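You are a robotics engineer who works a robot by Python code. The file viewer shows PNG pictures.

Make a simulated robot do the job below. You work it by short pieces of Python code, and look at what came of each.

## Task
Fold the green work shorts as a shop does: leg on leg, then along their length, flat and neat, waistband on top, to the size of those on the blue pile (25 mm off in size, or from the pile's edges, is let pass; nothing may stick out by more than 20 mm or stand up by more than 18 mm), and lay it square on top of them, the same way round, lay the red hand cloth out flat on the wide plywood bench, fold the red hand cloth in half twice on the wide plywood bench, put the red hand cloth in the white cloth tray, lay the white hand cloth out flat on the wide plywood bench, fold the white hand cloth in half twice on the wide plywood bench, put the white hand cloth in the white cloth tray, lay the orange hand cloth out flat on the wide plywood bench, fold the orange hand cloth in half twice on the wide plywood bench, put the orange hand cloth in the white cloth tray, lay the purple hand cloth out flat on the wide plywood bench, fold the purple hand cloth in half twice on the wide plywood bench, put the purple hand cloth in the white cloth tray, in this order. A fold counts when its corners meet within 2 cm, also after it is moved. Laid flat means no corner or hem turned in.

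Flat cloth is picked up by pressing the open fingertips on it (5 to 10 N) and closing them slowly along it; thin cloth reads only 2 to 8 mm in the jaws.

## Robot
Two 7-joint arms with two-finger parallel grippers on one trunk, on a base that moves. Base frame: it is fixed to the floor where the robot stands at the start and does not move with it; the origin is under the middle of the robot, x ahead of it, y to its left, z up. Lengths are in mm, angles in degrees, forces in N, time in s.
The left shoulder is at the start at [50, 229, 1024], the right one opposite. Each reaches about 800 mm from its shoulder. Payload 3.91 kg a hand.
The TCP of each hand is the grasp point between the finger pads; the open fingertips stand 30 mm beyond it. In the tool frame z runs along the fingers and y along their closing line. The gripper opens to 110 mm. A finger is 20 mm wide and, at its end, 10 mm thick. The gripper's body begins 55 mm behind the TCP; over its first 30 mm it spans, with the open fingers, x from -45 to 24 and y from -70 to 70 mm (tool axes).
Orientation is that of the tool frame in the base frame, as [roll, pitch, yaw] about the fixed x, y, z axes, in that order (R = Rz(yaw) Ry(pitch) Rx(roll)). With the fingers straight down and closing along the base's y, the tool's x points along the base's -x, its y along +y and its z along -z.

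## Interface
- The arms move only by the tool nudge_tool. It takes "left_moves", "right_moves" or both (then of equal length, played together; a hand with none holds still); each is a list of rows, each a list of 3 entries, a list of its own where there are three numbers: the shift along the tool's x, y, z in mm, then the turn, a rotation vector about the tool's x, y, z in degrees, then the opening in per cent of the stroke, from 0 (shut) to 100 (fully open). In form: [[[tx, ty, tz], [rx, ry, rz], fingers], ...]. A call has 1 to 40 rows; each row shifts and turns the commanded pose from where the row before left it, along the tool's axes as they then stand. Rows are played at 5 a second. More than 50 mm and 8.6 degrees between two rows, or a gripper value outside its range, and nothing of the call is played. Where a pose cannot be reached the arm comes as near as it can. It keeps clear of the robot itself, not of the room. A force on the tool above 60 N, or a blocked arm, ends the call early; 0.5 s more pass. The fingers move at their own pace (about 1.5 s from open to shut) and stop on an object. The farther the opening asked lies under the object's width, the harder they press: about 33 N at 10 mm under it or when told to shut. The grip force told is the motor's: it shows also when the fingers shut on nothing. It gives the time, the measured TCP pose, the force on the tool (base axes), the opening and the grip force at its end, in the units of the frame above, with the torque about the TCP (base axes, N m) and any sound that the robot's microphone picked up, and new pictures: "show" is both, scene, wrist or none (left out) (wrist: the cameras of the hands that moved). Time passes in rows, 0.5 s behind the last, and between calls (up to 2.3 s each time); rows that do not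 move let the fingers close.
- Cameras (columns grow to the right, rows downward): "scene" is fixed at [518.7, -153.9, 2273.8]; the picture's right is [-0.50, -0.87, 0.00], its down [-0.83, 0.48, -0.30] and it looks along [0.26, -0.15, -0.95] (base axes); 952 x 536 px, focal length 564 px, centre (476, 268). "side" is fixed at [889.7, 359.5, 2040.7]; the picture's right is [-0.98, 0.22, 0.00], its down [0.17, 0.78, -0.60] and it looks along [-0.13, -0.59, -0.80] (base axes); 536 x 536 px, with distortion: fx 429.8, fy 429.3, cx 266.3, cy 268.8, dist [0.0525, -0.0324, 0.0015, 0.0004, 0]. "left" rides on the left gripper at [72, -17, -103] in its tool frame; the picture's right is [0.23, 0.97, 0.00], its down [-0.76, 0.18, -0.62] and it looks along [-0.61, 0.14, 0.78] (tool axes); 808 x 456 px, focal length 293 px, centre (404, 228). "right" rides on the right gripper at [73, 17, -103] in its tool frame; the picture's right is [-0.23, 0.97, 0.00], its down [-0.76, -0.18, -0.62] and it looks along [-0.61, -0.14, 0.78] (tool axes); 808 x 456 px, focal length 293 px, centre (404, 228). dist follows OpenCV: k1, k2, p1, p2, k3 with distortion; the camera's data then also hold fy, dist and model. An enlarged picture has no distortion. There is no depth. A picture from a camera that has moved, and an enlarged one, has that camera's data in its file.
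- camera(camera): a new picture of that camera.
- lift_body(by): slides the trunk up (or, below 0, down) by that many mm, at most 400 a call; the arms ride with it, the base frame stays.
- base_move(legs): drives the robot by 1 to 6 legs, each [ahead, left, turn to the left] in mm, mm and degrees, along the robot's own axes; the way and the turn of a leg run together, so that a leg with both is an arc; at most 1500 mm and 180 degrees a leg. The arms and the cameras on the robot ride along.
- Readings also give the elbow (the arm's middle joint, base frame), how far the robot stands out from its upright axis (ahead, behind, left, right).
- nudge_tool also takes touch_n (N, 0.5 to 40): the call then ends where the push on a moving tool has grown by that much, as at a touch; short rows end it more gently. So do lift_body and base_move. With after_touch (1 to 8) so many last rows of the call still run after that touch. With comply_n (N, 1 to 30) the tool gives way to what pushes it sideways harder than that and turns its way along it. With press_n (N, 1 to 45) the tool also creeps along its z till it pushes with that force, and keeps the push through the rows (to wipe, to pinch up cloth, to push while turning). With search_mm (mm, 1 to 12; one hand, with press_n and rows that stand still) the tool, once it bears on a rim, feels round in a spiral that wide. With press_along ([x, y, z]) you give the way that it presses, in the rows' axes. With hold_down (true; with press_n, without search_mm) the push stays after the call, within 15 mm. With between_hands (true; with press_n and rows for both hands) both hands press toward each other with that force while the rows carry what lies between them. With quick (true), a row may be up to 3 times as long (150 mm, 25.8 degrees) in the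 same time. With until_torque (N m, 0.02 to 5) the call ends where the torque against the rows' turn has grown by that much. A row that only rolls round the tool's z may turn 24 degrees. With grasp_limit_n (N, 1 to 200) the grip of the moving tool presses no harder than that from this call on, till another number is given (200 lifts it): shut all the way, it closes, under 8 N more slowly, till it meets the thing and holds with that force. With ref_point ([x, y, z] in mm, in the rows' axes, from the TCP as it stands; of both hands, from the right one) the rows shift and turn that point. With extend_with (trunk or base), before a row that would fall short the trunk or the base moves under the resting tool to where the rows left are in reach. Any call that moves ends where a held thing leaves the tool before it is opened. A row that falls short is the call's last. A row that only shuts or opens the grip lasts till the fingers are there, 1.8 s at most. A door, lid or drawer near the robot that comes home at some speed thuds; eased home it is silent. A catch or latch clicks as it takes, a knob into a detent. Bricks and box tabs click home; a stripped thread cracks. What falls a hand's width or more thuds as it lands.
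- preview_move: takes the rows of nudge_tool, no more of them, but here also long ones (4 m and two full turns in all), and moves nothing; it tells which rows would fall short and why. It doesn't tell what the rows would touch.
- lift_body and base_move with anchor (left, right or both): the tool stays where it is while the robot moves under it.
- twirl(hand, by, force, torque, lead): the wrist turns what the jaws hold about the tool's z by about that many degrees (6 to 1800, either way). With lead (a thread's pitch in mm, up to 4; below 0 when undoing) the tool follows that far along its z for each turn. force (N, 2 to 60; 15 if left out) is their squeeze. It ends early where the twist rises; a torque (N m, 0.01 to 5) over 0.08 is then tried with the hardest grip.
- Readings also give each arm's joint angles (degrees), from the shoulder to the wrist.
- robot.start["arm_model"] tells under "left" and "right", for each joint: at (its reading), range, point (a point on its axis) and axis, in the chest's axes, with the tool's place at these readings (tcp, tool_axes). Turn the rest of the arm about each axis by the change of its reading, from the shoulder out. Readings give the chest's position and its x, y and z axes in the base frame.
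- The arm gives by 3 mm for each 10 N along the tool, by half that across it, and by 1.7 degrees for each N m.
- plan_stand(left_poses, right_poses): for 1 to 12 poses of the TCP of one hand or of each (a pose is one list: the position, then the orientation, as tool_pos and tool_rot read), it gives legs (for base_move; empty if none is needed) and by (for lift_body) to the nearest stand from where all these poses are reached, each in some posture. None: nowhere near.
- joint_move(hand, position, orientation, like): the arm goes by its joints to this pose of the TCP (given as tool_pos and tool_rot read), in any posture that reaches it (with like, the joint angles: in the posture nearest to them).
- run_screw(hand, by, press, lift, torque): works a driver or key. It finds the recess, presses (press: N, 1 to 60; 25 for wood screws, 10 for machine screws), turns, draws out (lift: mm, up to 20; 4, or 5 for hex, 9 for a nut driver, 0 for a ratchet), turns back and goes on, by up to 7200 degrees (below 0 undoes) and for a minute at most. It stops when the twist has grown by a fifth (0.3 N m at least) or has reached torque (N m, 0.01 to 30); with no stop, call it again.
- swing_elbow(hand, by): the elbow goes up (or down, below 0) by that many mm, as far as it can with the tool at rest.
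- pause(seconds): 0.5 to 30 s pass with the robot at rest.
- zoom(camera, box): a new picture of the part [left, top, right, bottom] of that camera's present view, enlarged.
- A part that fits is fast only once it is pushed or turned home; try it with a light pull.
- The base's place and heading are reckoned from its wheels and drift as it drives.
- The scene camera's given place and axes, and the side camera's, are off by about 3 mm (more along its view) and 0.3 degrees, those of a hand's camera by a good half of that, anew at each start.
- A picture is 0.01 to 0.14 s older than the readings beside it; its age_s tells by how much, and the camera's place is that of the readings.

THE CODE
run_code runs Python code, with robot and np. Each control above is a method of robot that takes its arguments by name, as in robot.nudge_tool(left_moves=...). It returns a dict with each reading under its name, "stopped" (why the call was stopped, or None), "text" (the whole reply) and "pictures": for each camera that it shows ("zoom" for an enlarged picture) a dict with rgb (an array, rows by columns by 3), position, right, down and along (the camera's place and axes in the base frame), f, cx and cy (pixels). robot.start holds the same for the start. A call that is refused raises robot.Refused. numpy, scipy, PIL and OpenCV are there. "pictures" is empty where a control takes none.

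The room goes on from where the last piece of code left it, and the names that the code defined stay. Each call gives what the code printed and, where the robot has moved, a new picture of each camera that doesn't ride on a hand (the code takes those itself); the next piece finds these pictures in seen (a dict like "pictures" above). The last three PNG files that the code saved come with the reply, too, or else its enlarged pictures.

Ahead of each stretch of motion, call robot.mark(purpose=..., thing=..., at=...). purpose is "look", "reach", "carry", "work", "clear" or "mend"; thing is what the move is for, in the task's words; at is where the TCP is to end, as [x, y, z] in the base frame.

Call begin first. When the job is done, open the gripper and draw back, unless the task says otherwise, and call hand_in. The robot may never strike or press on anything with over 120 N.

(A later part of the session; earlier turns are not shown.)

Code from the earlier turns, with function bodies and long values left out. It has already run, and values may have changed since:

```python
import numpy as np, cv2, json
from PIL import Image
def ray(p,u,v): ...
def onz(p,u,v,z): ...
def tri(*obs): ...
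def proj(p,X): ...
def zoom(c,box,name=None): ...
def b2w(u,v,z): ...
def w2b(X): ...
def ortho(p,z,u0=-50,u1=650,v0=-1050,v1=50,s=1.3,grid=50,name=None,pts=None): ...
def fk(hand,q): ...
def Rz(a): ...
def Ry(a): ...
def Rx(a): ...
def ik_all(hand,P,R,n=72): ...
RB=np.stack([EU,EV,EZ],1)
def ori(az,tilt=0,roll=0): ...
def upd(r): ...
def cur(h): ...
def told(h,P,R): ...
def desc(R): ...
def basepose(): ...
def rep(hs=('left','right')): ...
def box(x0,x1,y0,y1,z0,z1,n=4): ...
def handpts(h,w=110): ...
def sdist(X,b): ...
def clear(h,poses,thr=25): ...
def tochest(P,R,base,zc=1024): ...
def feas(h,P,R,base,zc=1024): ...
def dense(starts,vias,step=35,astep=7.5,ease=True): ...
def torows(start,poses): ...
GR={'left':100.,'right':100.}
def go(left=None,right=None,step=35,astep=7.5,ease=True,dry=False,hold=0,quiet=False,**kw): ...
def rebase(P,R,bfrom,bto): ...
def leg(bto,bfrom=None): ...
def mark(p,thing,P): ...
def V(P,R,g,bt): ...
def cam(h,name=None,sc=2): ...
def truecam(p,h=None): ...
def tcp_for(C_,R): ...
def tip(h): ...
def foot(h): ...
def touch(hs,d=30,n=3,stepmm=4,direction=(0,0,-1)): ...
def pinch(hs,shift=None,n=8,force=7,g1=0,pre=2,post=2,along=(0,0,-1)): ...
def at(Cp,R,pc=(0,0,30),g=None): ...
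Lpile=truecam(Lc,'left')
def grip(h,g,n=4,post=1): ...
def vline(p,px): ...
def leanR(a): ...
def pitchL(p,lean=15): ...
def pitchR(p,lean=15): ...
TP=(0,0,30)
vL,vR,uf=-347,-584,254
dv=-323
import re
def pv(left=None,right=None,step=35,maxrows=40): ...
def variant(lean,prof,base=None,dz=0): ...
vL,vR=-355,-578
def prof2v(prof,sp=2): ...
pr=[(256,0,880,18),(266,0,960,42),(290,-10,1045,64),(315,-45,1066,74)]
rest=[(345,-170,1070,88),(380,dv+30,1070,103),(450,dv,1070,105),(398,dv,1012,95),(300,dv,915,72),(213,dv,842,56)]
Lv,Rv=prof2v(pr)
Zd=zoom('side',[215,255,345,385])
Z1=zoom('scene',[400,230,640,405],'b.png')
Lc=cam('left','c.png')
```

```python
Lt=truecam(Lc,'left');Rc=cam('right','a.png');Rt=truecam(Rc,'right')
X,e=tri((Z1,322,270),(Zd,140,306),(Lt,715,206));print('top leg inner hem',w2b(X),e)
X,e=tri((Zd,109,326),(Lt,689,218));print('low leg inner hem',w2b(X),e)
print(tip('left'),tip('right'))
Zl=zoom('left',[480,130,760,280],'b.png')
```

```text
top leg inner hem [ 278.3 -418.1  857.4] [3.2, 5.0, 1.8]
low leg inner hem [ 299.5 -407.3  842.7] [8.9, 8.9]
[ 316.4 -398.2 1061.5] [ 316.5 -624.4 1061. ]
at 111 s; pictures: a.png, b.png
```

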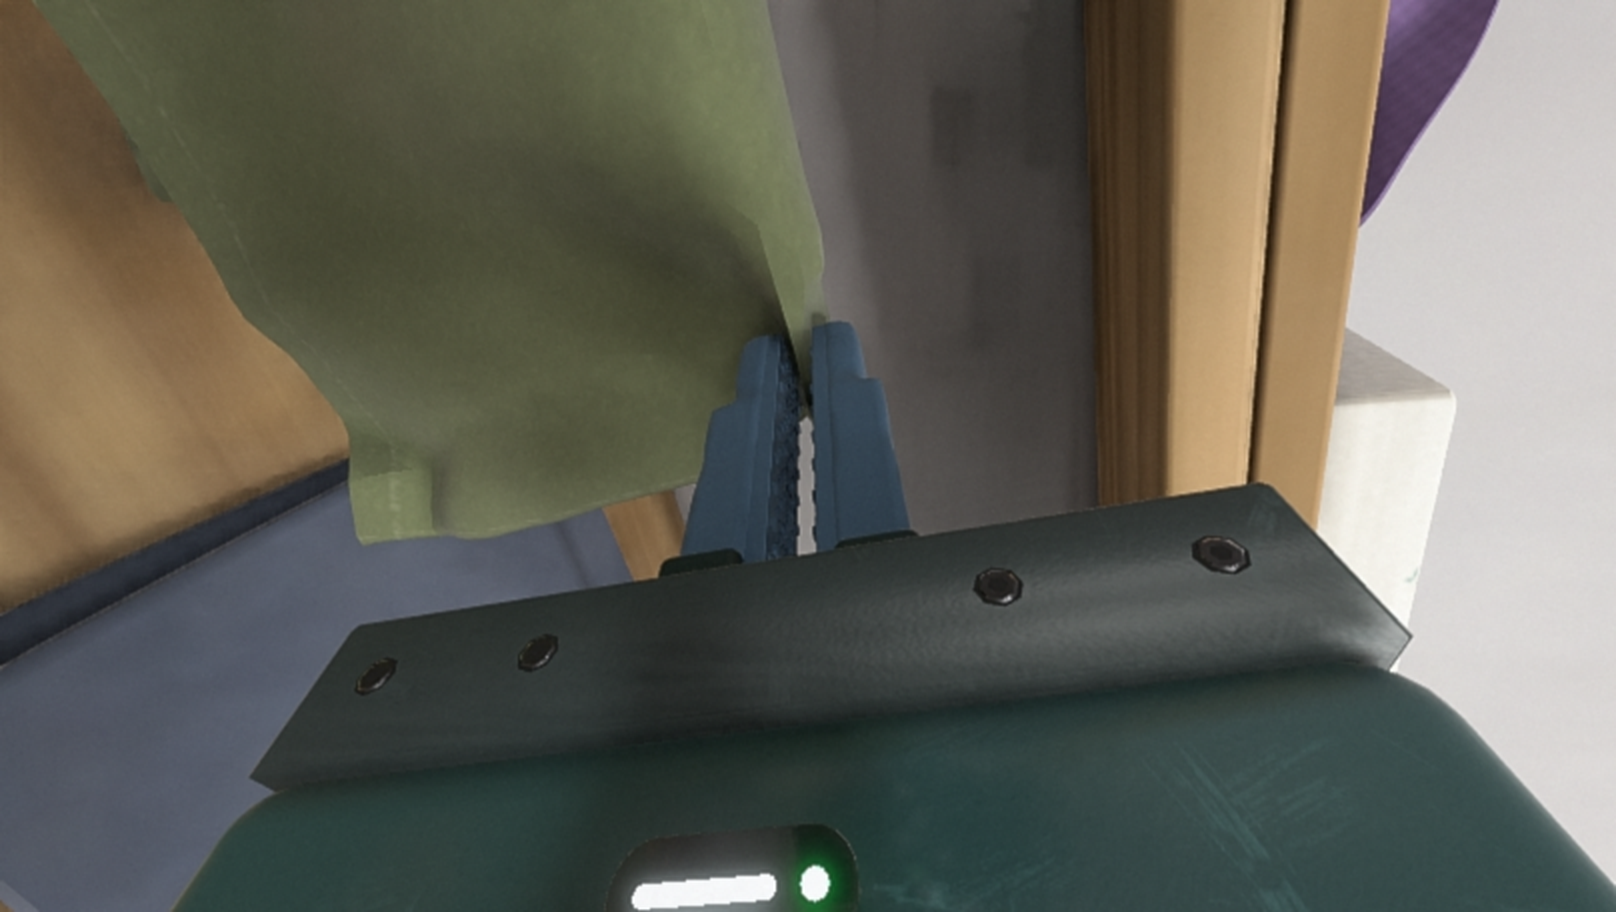

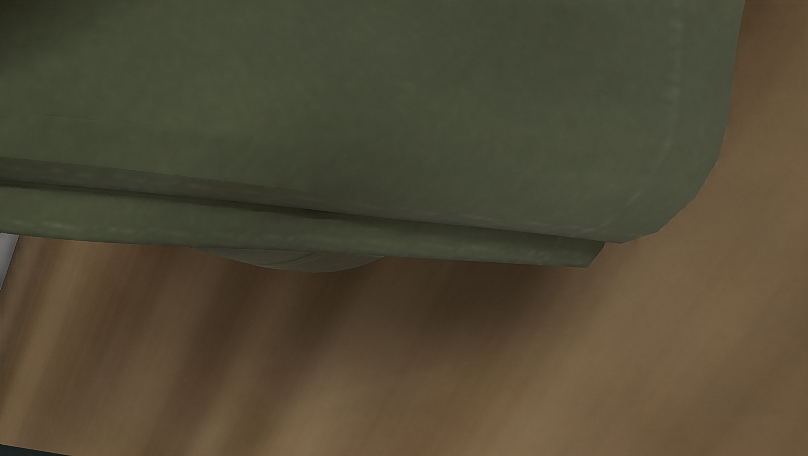

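```python
def onu(p,px,py,u):
    o,d=ray(p,px,py);ob=w2b(o);db=RB.T@d;return ob+db*(u-ob[0])/db[0]
print('R front-bottom',onu(Rt,1172/2,300/2,320),'back',onu(Rt,1095/2,300/2,553),'lip top',onu(Rt,1350/2,300/2,321))
print('L front-bottom',onu(Lt,422/2,300/2,320),'back',onu(Lt,520/2,300/2,553),'lip top',onu(Lt,238/2,300/2,321))
for nm,rest in [('A',[(305,-170,1098,88),(320,dv+40,1100,104),(380,dv,1098,118),(450,dv,1096,120),(452,dv,1045,104),(385,dv,1015,92),(300,dv,925,72),(213,dv,842,56)]),
                ('B',[(310,-150,1095,86),(335,dv+60,1096,102),(385,dv,1094,114),(455,dv,1092,116),(455,dv,1045,102),(385,dv,1015,90),(300,dv,925,70),(213,dv,842,56)])]:
    Lv,Rv=prof2v(rest);print(nm);D=go(Lv,Rv,step=28,dry=True)
```

```text
R front-bottom [ 320.  -622.1 1143. ] back [ 553.  -671.8 1142. ] lip top [ 321.  -626.9 1172.5]
L front-bottom [ 320.  -399.  1145.2] back [ 553.  -349.8 1141.8] lip top [ 321.  -394.1 1175.3]
A
rows 29 {'left': {('body', 'shelf'): (16, 13), ('fing', 'pile'): (7, 28), ('body', 'bench'): (23, 28)}, 'right': {('body', 'shelf'): (16, 13), ('fing', 'pile'): (7, 28), ('body', 'bench'): (23, 28)}}
left hand would fall short: row 13, 14, 15 (row 13: the arm would meet the robot's body; short by 10.0 mm and 1.0 degrees; another posture of the arm reaches the last pose; with extend_with the robot looks for a place from which the rows are in reach)
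right hand would fall short: row 25, 26, 27, 28 (row 25: joint 3, 5 at its end (1 is at the shoulder); short by 18.0 mm and 3.0 degrees; another posture of the arm reaches the last pose; with extend_with the robot looks for a place from which the rows are in reach)
B
rows 28 {'left': {('body', 'shelf'): (13, 12), ('fing', 'pile'): (7, 27), ('body', 'bench'): (23, 27)}, 'right': {('body', 'shelf'): (13, 12), ('fing', 'pile'): (7, 27), ('body', 'bench'): (23, 27)}}
left hand would fall short: row 14 (row 14: joint 2, 3, 5 at its end (1 is at the shoulder); short by 11.0 mm and 1.0 degrees; another posture of the arm reaches the last pose; with extend_with the robot looks for a place from which the rows are in reach)
right hand would fall short: row 23, 24, 25, 26, 27 (row 23: joint 3, 5 at its end (1 is at the shoulder); short by 5.0 mm and 1.0 degrees; another posture of the arm reaches the last pose; with extend_with the robot looks for a place from which the rows are in reach)
at 111 s; pictures: scene, side
```

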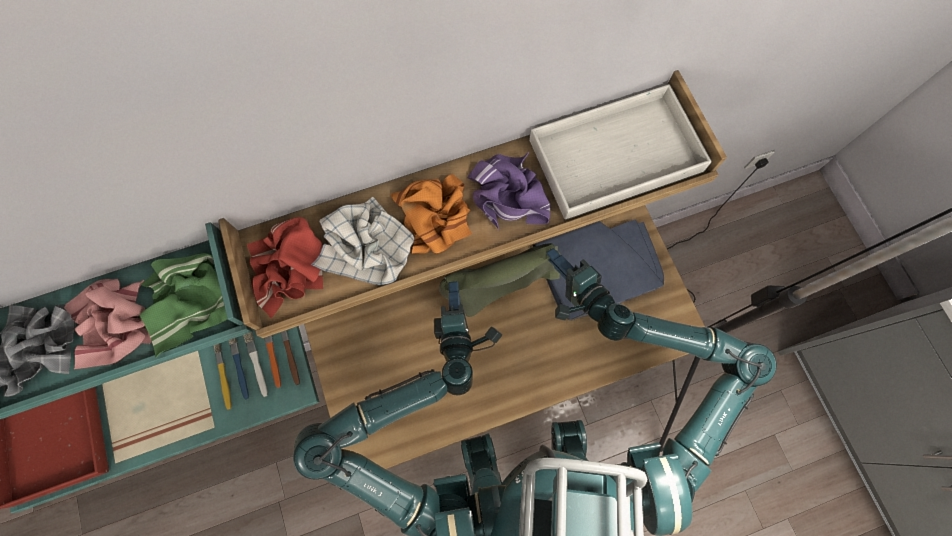

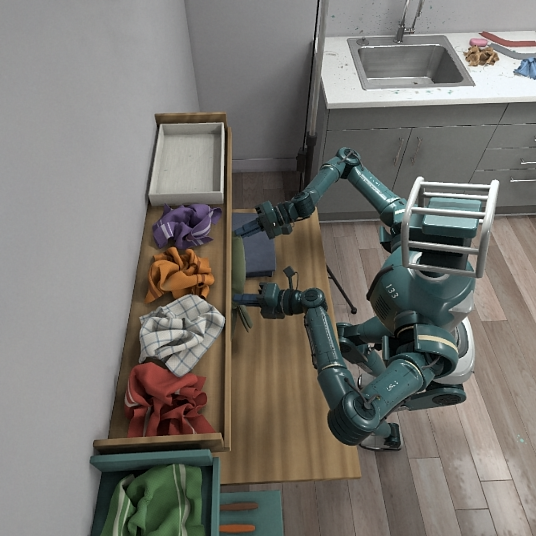

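```python
def pvd(Lv,Rv,step=28):
    starts={h:(*cur(h),GR[h]) for h in('left','right')}
    vias={'left':[(p,R,0) for p,R,g in Lv],'right':[(p,R,0) for p,R,g in Rv]}
    D=dense(starts,vias,step);N=len(D['left']);k=max(1,int(np.ceil(N/40)));idx=list(range(N-1,-1,-k))[::-1]
    t=robot.preview_move(**{h+'_moves':torows(starts[h],[D[h][i] for i in idx]) for h in D})['text']
    t=re.sub(r'\(1 is at the shoulder\)|; another posture[^)]*|; with extend[^)]*','',t).replace('\n',' | ')
    return t,min(clear(h,D[h],60).get(('body','shelf'),(99,))[0] for h in D)
def prof3(prof,sp=2):
    return [at([u,vL+d+sp,z_],pitchL(p,a),TP) for u,d,z_,p,a,b in prof],[at([u,vR+d-sp,z_],pitchR(p,b),TP) for u,d,z_,p,a,b in prof]
for umax,zt,pm in[(445,1092,117),(435,1094,118),(470,1078,110)]:
  for la in(5,15):
    for lb in(15,25):
        pr=[(310,-150,zt,86,la,15),(330,dv+60,zt+2,102,la,lb),(380,dv,zt,pm-2,la,lb),(umax,dv,zt-1,pm,la,lb),(umax+3,dv,1045,98,la,lb),(385,dv,1015,82,la,lb),(300,dv,925,66,15,lb),(213,dv,842,56,15,15)]
        print(umax,zt,pm,la,lb,pvd(*prof3(pr)))
```

```text
445 1092 117 5 15 ('left hand would fall short: row 14 (row 14: joint 2, 5 at its end ; short by 20.0 mm and 1.0 degrees) | right hand would fall short: row 23, 24, 25, 26, 27, 28 (row 23: joint 3, 5 at its end ; short by 15.0 mm and 2.0 degrees)', 17)
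445 1092 117 5 25 ('left hand would fall short: row 14 (row 14: joint 2, 5 at its end ; short by 18.0 mm and 1.0 degrees) | right hand would fall short: row 24, 25, 26, 27, 28 (row 24: joint 3, 5 at its end ; short by 28.0 mm and 4.0 degrees)', 10)
445 1092 117 15 15 ('left hand would fall short: row 14 (row 14: joint 2, 3, 5 at its end ; short by 19.0 mm and 1.0 degrees) | right hand would fall short: row 22, 23, 24, 25, 26, 27 (row 22: joint 3, 5 at its end ; short by 10.0 mm and 2.0 degrees)', 17)
445 1092 117 15 25 ('left hand would fall short: row 14 (row 14: joint 2, 3, 5 at its end ; short by 12.0 mm and 1.0 degrees) | right hand would fall short: row 24, 25, 26, 27, 28 (row 24: joint 3, 5 at its end ; short by 28.0 mm and 4.0 degrees)', 10)
435 1094 118 5 15 ('left hand would fall short: row 13, 14 (row 13: joint 2, 5 at its end ; short by 6.0 mm and 0.0 degrees) | right hand would fall short: row 22, 23, 24, 25, 26, 27 (row 22: joint 3, 5 at its end ; short by 10.0 mm and 2.0 degrees)', 16)
435 1094 118 5 25 ('left hand would fall short: row 14 (row 14: joint 2, 5 at its end ; short by 24.0 mm and 1.0 degrees) | right hand would fall short: row 23, 24, 25, 26, 27 (row 23: joint 3, 5 at its end ; short by 26.0 mm and 4.0 degrees)', 10)
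435 1094 118 15 15 ('left hand would fall short: row 14 (row 14: joint 2, 3, 5 at its end ; short by 17.0 mm and 0.0 degrees) | right hand would fall short: row 22, 23, 24, 25, 26, 27 (row 22: joint 3, 5 at its end ; short by 10.0 mm and 2.0 degrees)', 16)
435 1094 118 15 25 ('left hand would fall short: row 14 (row 14: joint 2, 3, 5 at its end ; short by 17.0 mm and 1.0 degrees) | right hand would fall short: row 23, 24, 25, 26, 27 (row 23: joint 3, 5 at its end ; short by 27.0 mm and 4.0 degrees)', 10)
470 1078 110 5 15 ('left hand would fall short: row 15 (row 15: joint 2, 5 at its end ; short by 9.0 mm and 0.0 degrees) | right hand would fall short: row 23, 24, 25, 26, 27, 28 (row 23: joint 3, 5 at its end ; short by 10.0 mm and 2.0 degrees)', 19)
470 1078 110 5 25 ('left hand would fall short: row 15 (row 15: joint 2, 5 at its end ; short by 10.0 mm and 0.0 degrees) | right hand would fall short: row 24, 25, 26, 27, 28 (row 24: joint 3, 5 at its end ; short by 27.0 mm and 4.0 degrees)', 15)
470 1078 110 15 15 ('every row is in reach', 19)
470 1078 110 15 25 ('right hand would fall short: row 24, 25, 26, 27, 28 (row 24: joint 3, 5 at its end ; short by 28.0 mm and 4.0 degrees)', 15)
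at 111 s; pictures: scene, side
```

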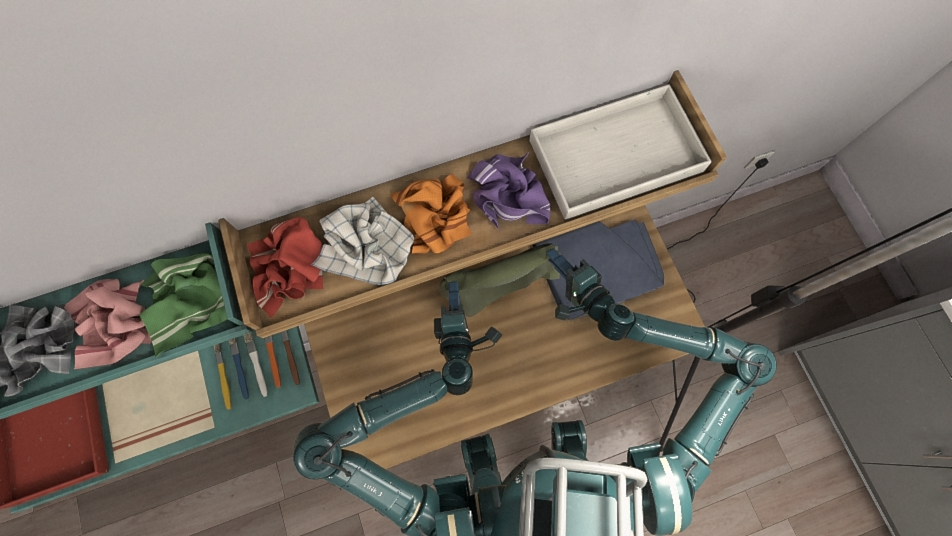

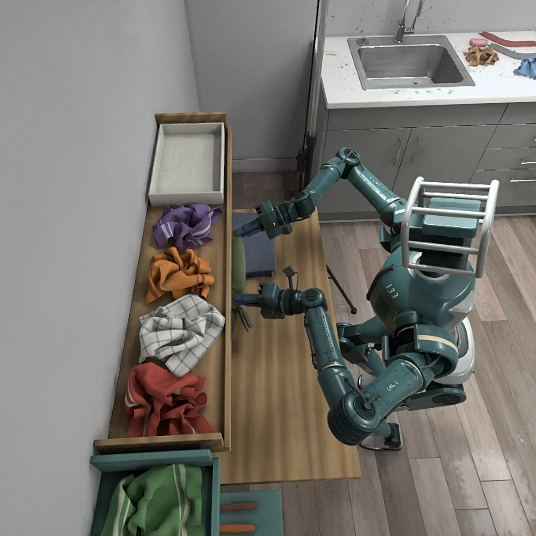

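```python
b0=basepose()
for sh in(-70,-110):
  for dz in(0,-80):
    for lb in(5,15):
        umax,zt,pm,la=450,1092,117,15
        pr=[(310,min(-150,-45+sh-40),zt,86,la,15),(330,dv+50,zt+2,102,la,lb),(380,dv,zt,pm-2,la,lb),(umax,dv,zt-1,pm,la,lb),(umax+3,dv,1045,98,la,lb),(385,dv,1015,82,la,lb),(300,dv,925,66,15,lb),(213,dv,842,56,15,lb)]
        Lv,Rv=prof3(pr);f=lambda V:[(P+[0,-sh,-dz],R,g) for P,R,g in V]
        print(sh,dz,lb,pvd(f(Lv),f(Rv))[0])
```

```text
-70 0 5 left hand would fall short: row 10, 11 (row 10: joint 3, 5 at its end ; short by 11.0 mm and 1.0 degrees)
-70 0 15 left hand would fall short: row 10, 11 (row 10: joint 3, 5 at its end ; short by 11.0 mm and 1.0 degrees)
-70 -80 5 left hand would fall short: row 14 (row 14: joint 3, 5 at its end ; short by 11.0 mm and 1.0 degrees)
-70 -80 15 left hand would fall short: row 14 (row 14: joint 3, 5 at its end ; short by 11.0 mm and 1.0 degrees)
-110 0 5 left hand would fall short: row 8, 9, 10 (row 8: joint 3, 5 at its end ; short by 16.0 mm and 3.0 degrees)
-110 0 15 left hand would fall short: row 8, 9, 10 (row 8: joint 3, 5 at its end ; short by 16.0 mm and 3.0 degrees)
-110 -80 5 left hand would fall short: row 11, 12 (row 11: joint 3, 5 at its end ; short by 7.0 mm and 1.0 degrees)
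-110 -80 15 left hand would fall short: row 11, 12 (row 11: joint 3, 5 at its end ; short by 7.0 mm and 1.0 degrees)
at 111 s; pictures: scene, side
```

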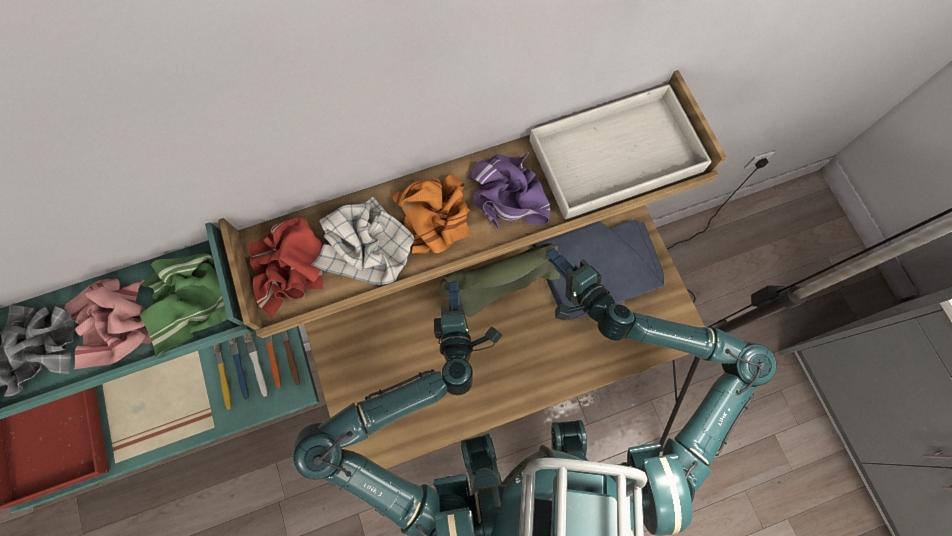

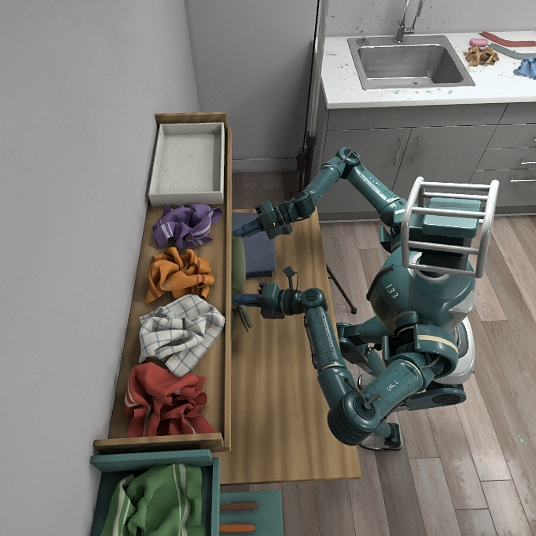

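```python
for sh in(-50,-70):
  for la in(-5,5):
    for umax,zt,pm in[(450,1092,117),(455,1090,114)]:
        lb=12
        pr=[(305,min(-150,-45+sh-60),zt,84,la+5,15),(325,dv+20,zt+2,98,la,lb),(385,dv,zt,pm-3,la,lb),(umax,dv,zt-1,pm,la,lb),(umax+3,dv,1045,98,la+5,lb),(385,dv,1015,82,12,lb),(300,dv,925,66,15,lb),(213,dv,842,56,15,lb)]
        Lv,Rv=prof3(pr);f=lambda V:[(P+[0,-sh,0],R,g) for P,R,g in V]
        print(sh,la,pm,pvd(f(Lv),f(Rv)))
```

```text
-50 -5 117 ('every row is in reach', 17)
-50 -5 114 ('every row is in reach', 14)
-50 5 117 ('every row is in reach', 17)
-50 5 114 ('every row is in reach', 13)
-70 -5 117 ('every row is in reach', 17)
-70 -5 114 ('every row is in reach', 15)
-70 5 117 ('every row is in reach', 18)
-70 5 114 ('every row is in reach', 15)
at 111 s; pictures: scene, side
```

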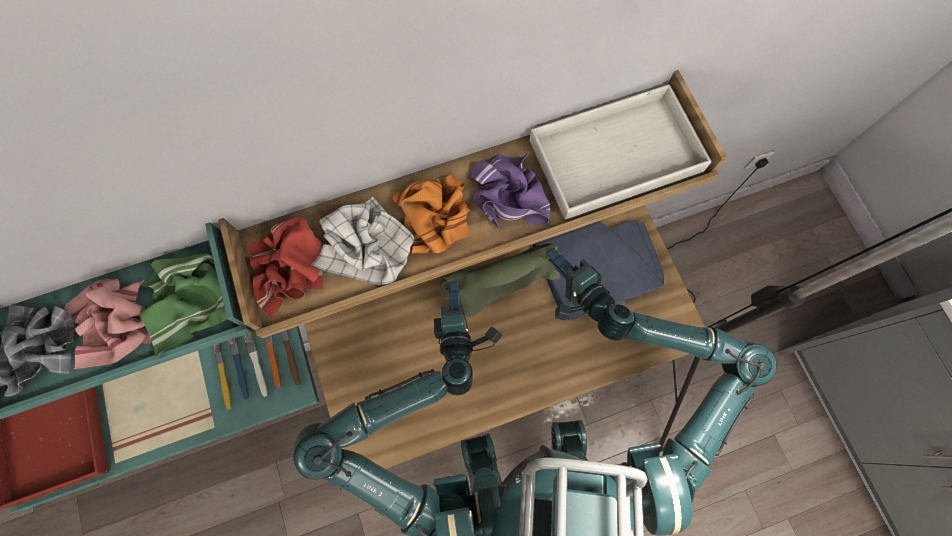

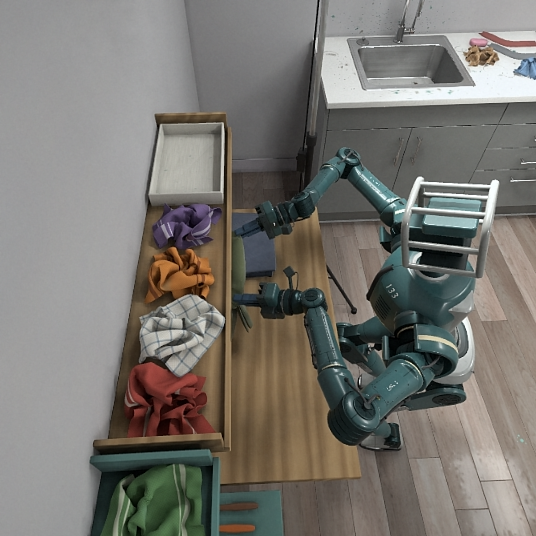

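```python
mark('carry','green work shorts',[213,-790,860])
Lv,Rv=prof3([(308,-60,1090,78,14,15),(302,-115,1096,82,12,15)])
r=go(Lv,Rv,step=28);assert not r['stopped']
b=basepose();r=upd(robot.base_move(legs=[leg((b[0],b[1]-65,b[2]))]));rep()
la,lb=5,12
prA=[(325,dv+20,1096,98,la,lb),(345,dv,1096,106,la,lb)]
prB=[(385,dv,1093,114,la,lb),(450,dv,1091,117,la,lb),(453,dv,1045,98,10,lb),(385,dv,1015,82,12,lb),(300,dv,925,66,15,lb),(213,dv,842,56,15,lb)]
t=pvd(*prof3(prA+prB));print(t)
if 'every' in t[0]:
    go(*prof3(prA),step=28)
    Z1=zoom('scene',[490,190,700,340],'a.png');Lc=cam('left','b.png');Rc=cam('right','c.png')
```

```text
{"left joints allow a turn about the tool's z of": [220.0, -190.0], "right joints allow a turn about the tool's z of": [280.0, -190.0]}
t 112.9 stopped None base [-237.  -433.2  -10.2] chest z 1022.3
  left [ 272.4 -461.8 1099.6] [-12.3  82.2  88.4] w 4.1 gf 20.7 F [-2.4 -1.7 -3.3] q [ 127.   31. -107.  123. -145.   81.   14.] elb [ 100. -117. 1185.]
  right [ 272.6 -702.4 1099.4] [ 14.9  82.6 -87.6] w 6.0 gf 16.7 F [ 0.2  2.1 -0.7] q [ 103.   62.  -85.  119. -139.   38.  -27.] elb [-120. -955. 1061.]
t 114.5 stopped None base [-242.  -498.8  -10.4] chest z 1022.1
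  left [ 271.9 -528.4 1099.4] [-12.3  82.2  88.5] w 4.1 gf 20.8 F [-1.9 -2.3 -3.6] q [ 127.   31. -107.  123. -145.   81.   14.] elb [  98. -183. 1185.]
  right [ 272.6 -769.2 1099.6] [ 15.   82.6 -87.5] w 6.0 gf 16.6 F [ 0.3  2.5 -0.9] q [ 103.   62.  -85.  119. -138.   38.  -27.] elb [ -121. -1022.  1061.]
('every row is in reach', 16)
{"left joints allow a turn about the tool's z of": [80.0, -140.0], "right joints allow a turn about the tool's z of": [330.0, -130.0]}
t 117.2 stopped None base [-242.1 -499.2  -10.4] chest z 1022.3
  left [ 315.4 -675.6 1087.8] [ -5.5 105.7  91.4] w 3.9 gf 33.5 F [-2.8 -1.6 -3.1] q [ 122.   -7. -122.   89. -160.   90.   30.] elb [ 105. -383. 1175.]
  right [ 316.4 -909.1 1087.5] [ 12.4 105.6 -93.5] w 5.2 gf 33.0 F [-0.3  3.2 -0.3] q [  55.   62.  -41.  100. -165.    7.  -34.] elb [ -141. -1021.   943.]
at 119 s; pictures: scene, side, a.png, b.png, c.png
```

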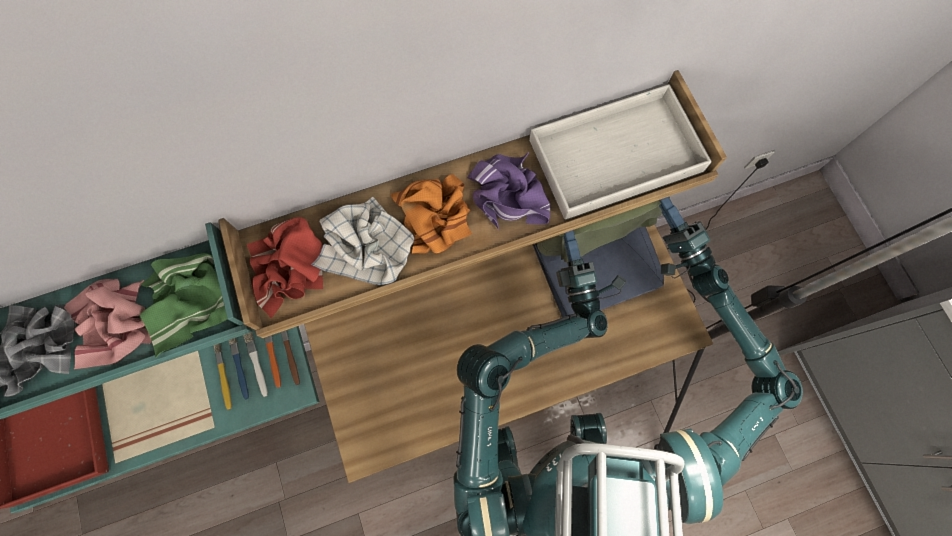

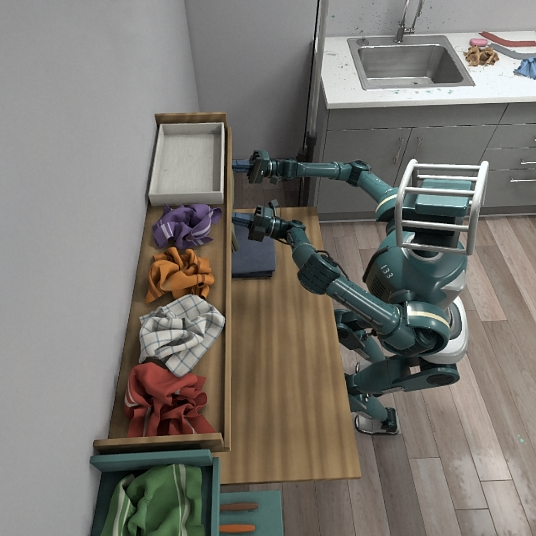

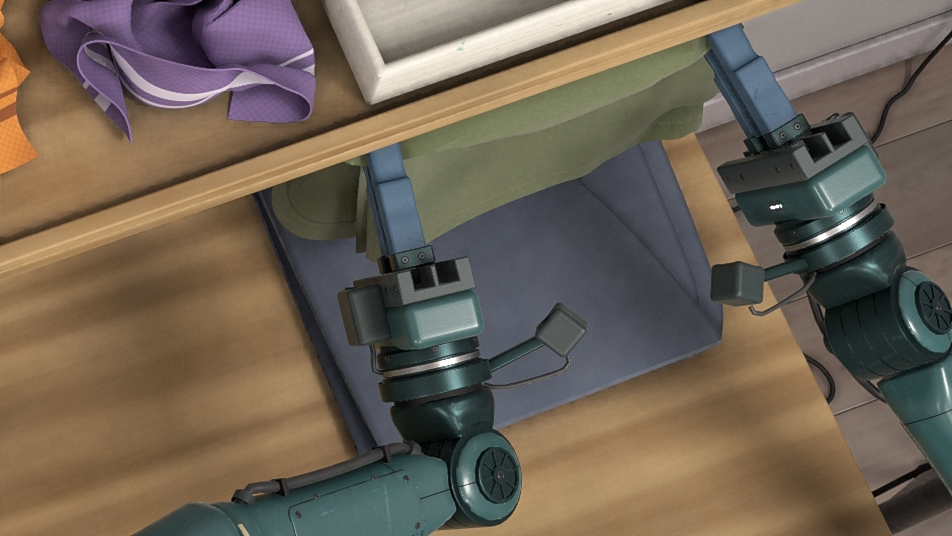

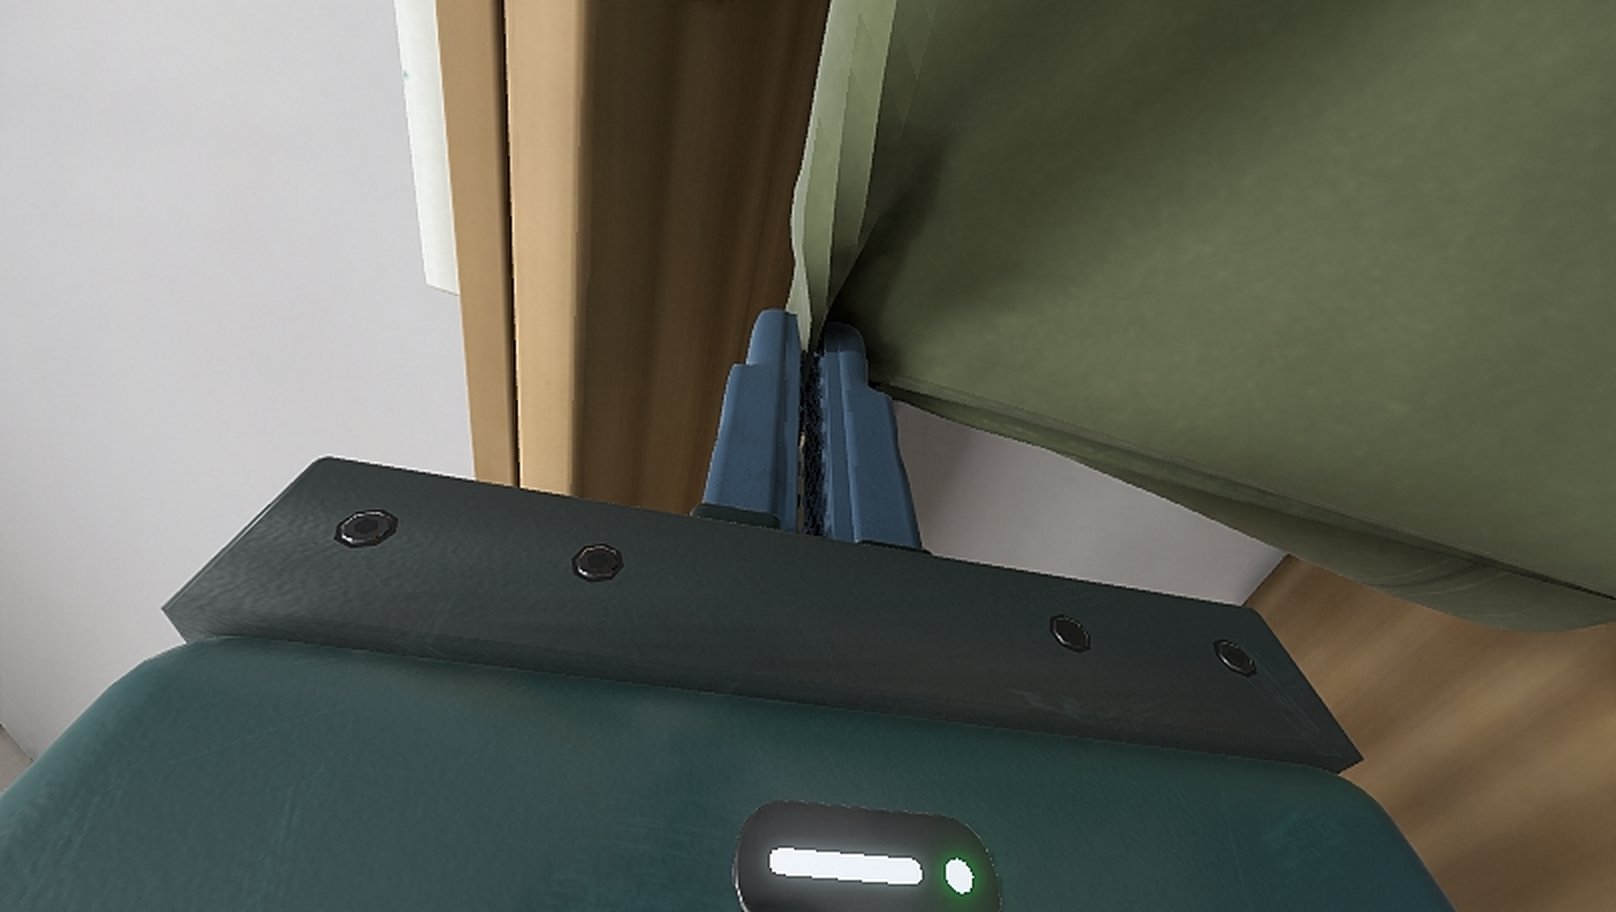

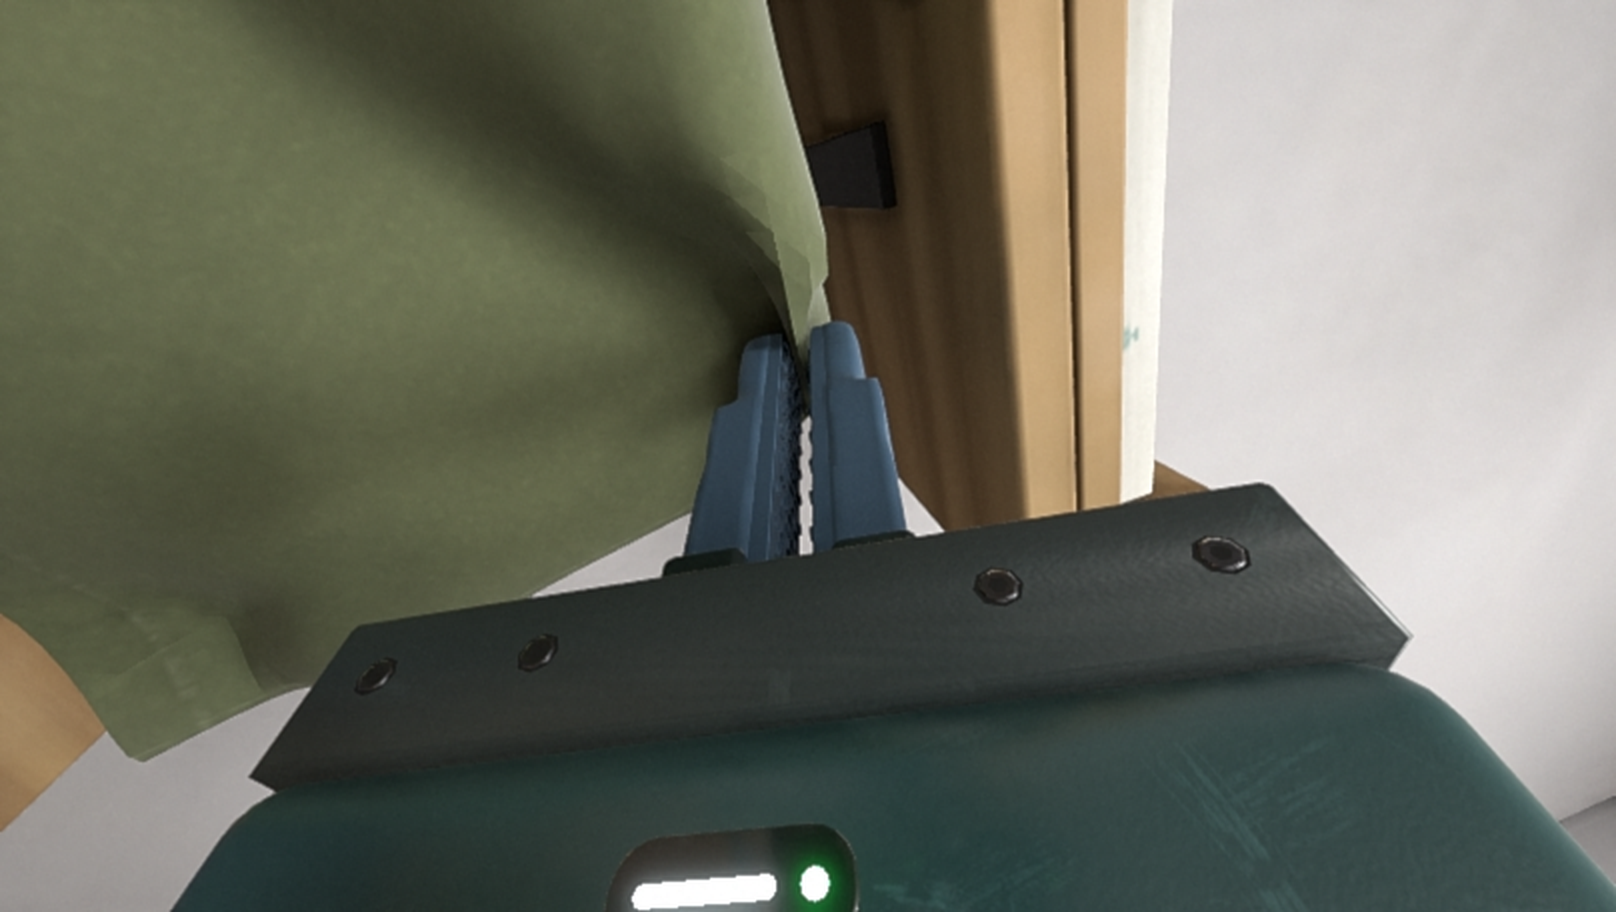

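```python
Rt=truecam(Rc,'right');Lt=truecam(Lc,'left')
for px in[(885,122),(895,208),(870,123),(880,207),(808,148),(820,207)]: print(px,w2b(onz(Rt,px[0]/2,px[1]/2,1143)),w2b(onz(Rt,px[0]/2,px[1]/2,1138)))
print('left cam dark bit',w2b(onz(Lt,705/2,2/2,1140)))
def bright(p,name,g=0.5,sc=1.5):
    im=(255*(p['rgb']/255.)**g).astype(np.uint8);Image.fromarray(im).resize((int(im.shape[1]*sc),int(im.shape[0]*sc)),Image.LANCZOS).save(name)
Zr=zoom('right',[360,20,520,130]);bright(Zr,'a.png')
bright(Lpile,'b.png',0.7,1.5)
Zd=zoom('side',[215,140,315,290]);bright(Zd,'c.png',0.8,1.6)
```

```text
(885, 122) [ 389.8 -852.6 1143. ] [ 376.3 -853.1 1138. ]
(895, 208) [ 392.2 -876.9 1143. ] [ 378.5 -875.7 1138. ]
(870, 123) [ 403.3 -851.4 1143. ] [ 388.8 -852.  1138. ]
(880, 207) [ 406.5 -876.7 1143. ] [ 391.8 -875.5 1138. ]
(808, 148) [ 492.6 -851.5 1143. ] [ 471.8 -852.1 1138. ]
(820, 207) [ 492.3 -876.9 1143. ] [ 471.5 -875.7 1138. ]
left cam dark bit [ 359.8 -745.9 1140. ]
at 120 s; pictures: a.png, b.png, c.png
```

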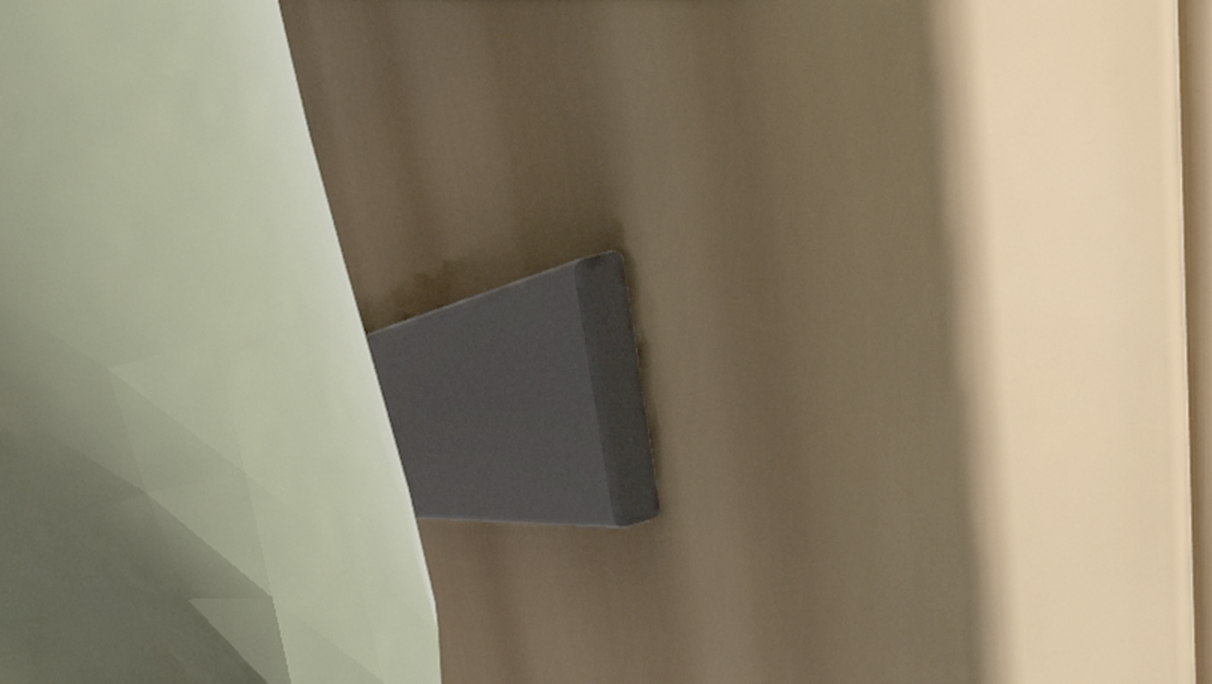

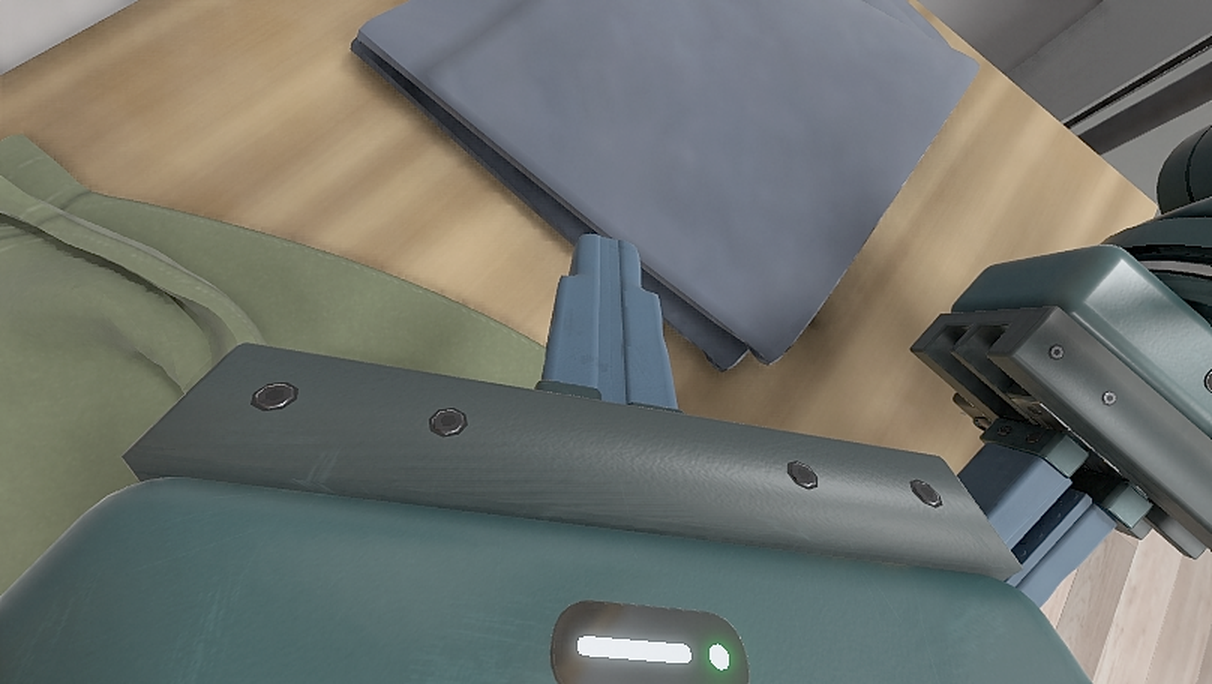

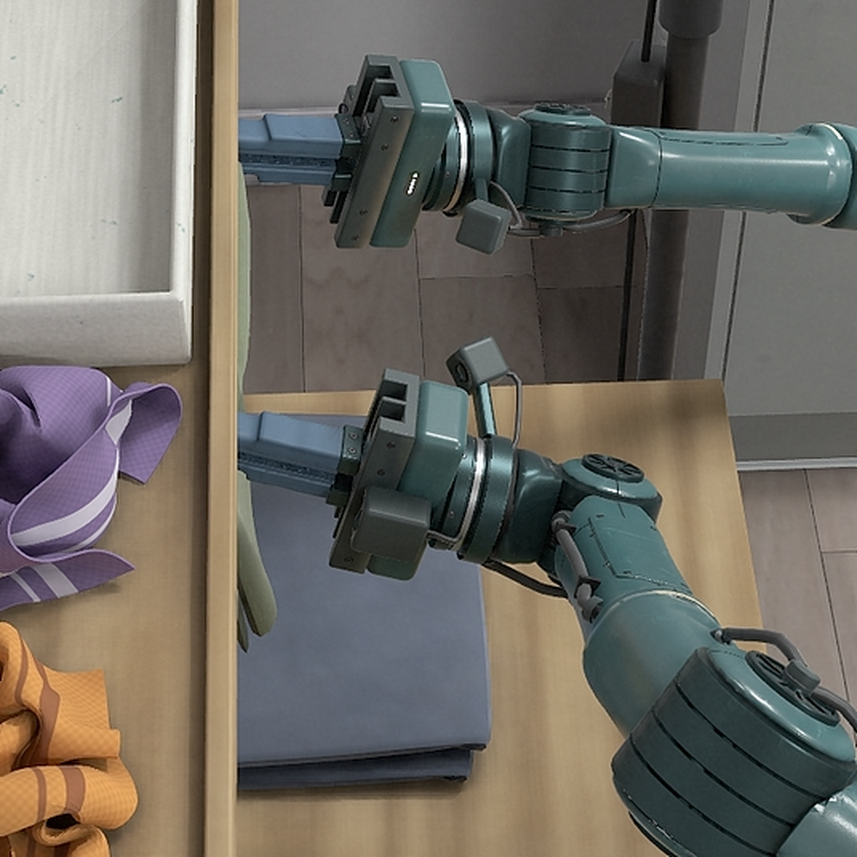

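```python
prB=[(385,dv,1095,114,la,lb),(458,dv,1094,117,la,lb),(449,dv,1040,97,10,lb),(385,dv,1014,82,12,lb),(310,dv,942,68,15,lb),(262,dv,892,62,15,lb)]
t=pvd(*prof3(prB+[(213,dv,842,56,15,lb)]));print(t)
if 'every' in t[0]:
    go(*prof3(prB),step=[25,22,18,20,22,22])
    Z1=zoom('scene',[490,190,700,340],'a.png');Lc=cam('left','b.png');Rc=cam('right','c.png')
```

```text
('every row is in reach', 14)
{"left joints allow a turn about the tool's z of": [80.0, -170.0], "right joints allow a turn about the tool's z of": [230.0, -110.0]}
t 124.1 stopped None base [-242.1 -499.2  -10.4] chest z 1021.7
  left [ 237.2 -666.9  904.9] [-16.8  63.4  82.2] w 3.7 gf 32.6 F [-0.8 -1.8 -2.3] q [ 121.   -4. -123.  106. -135.   70.   42.] elb [ 111. -370. 1171.]
  right [ 236.6 -909.   905.7] [ 13.7  62.9 -83.7] w 4.6 gf 32.9 F [0.1 1.6 0.2] q [  93.   80.  -99.  113. -113.   23.  -60.] elb [ -213. -1043.  1022.]
at 124 s; pictures: scene, side, a.png, b.png, c.png
```

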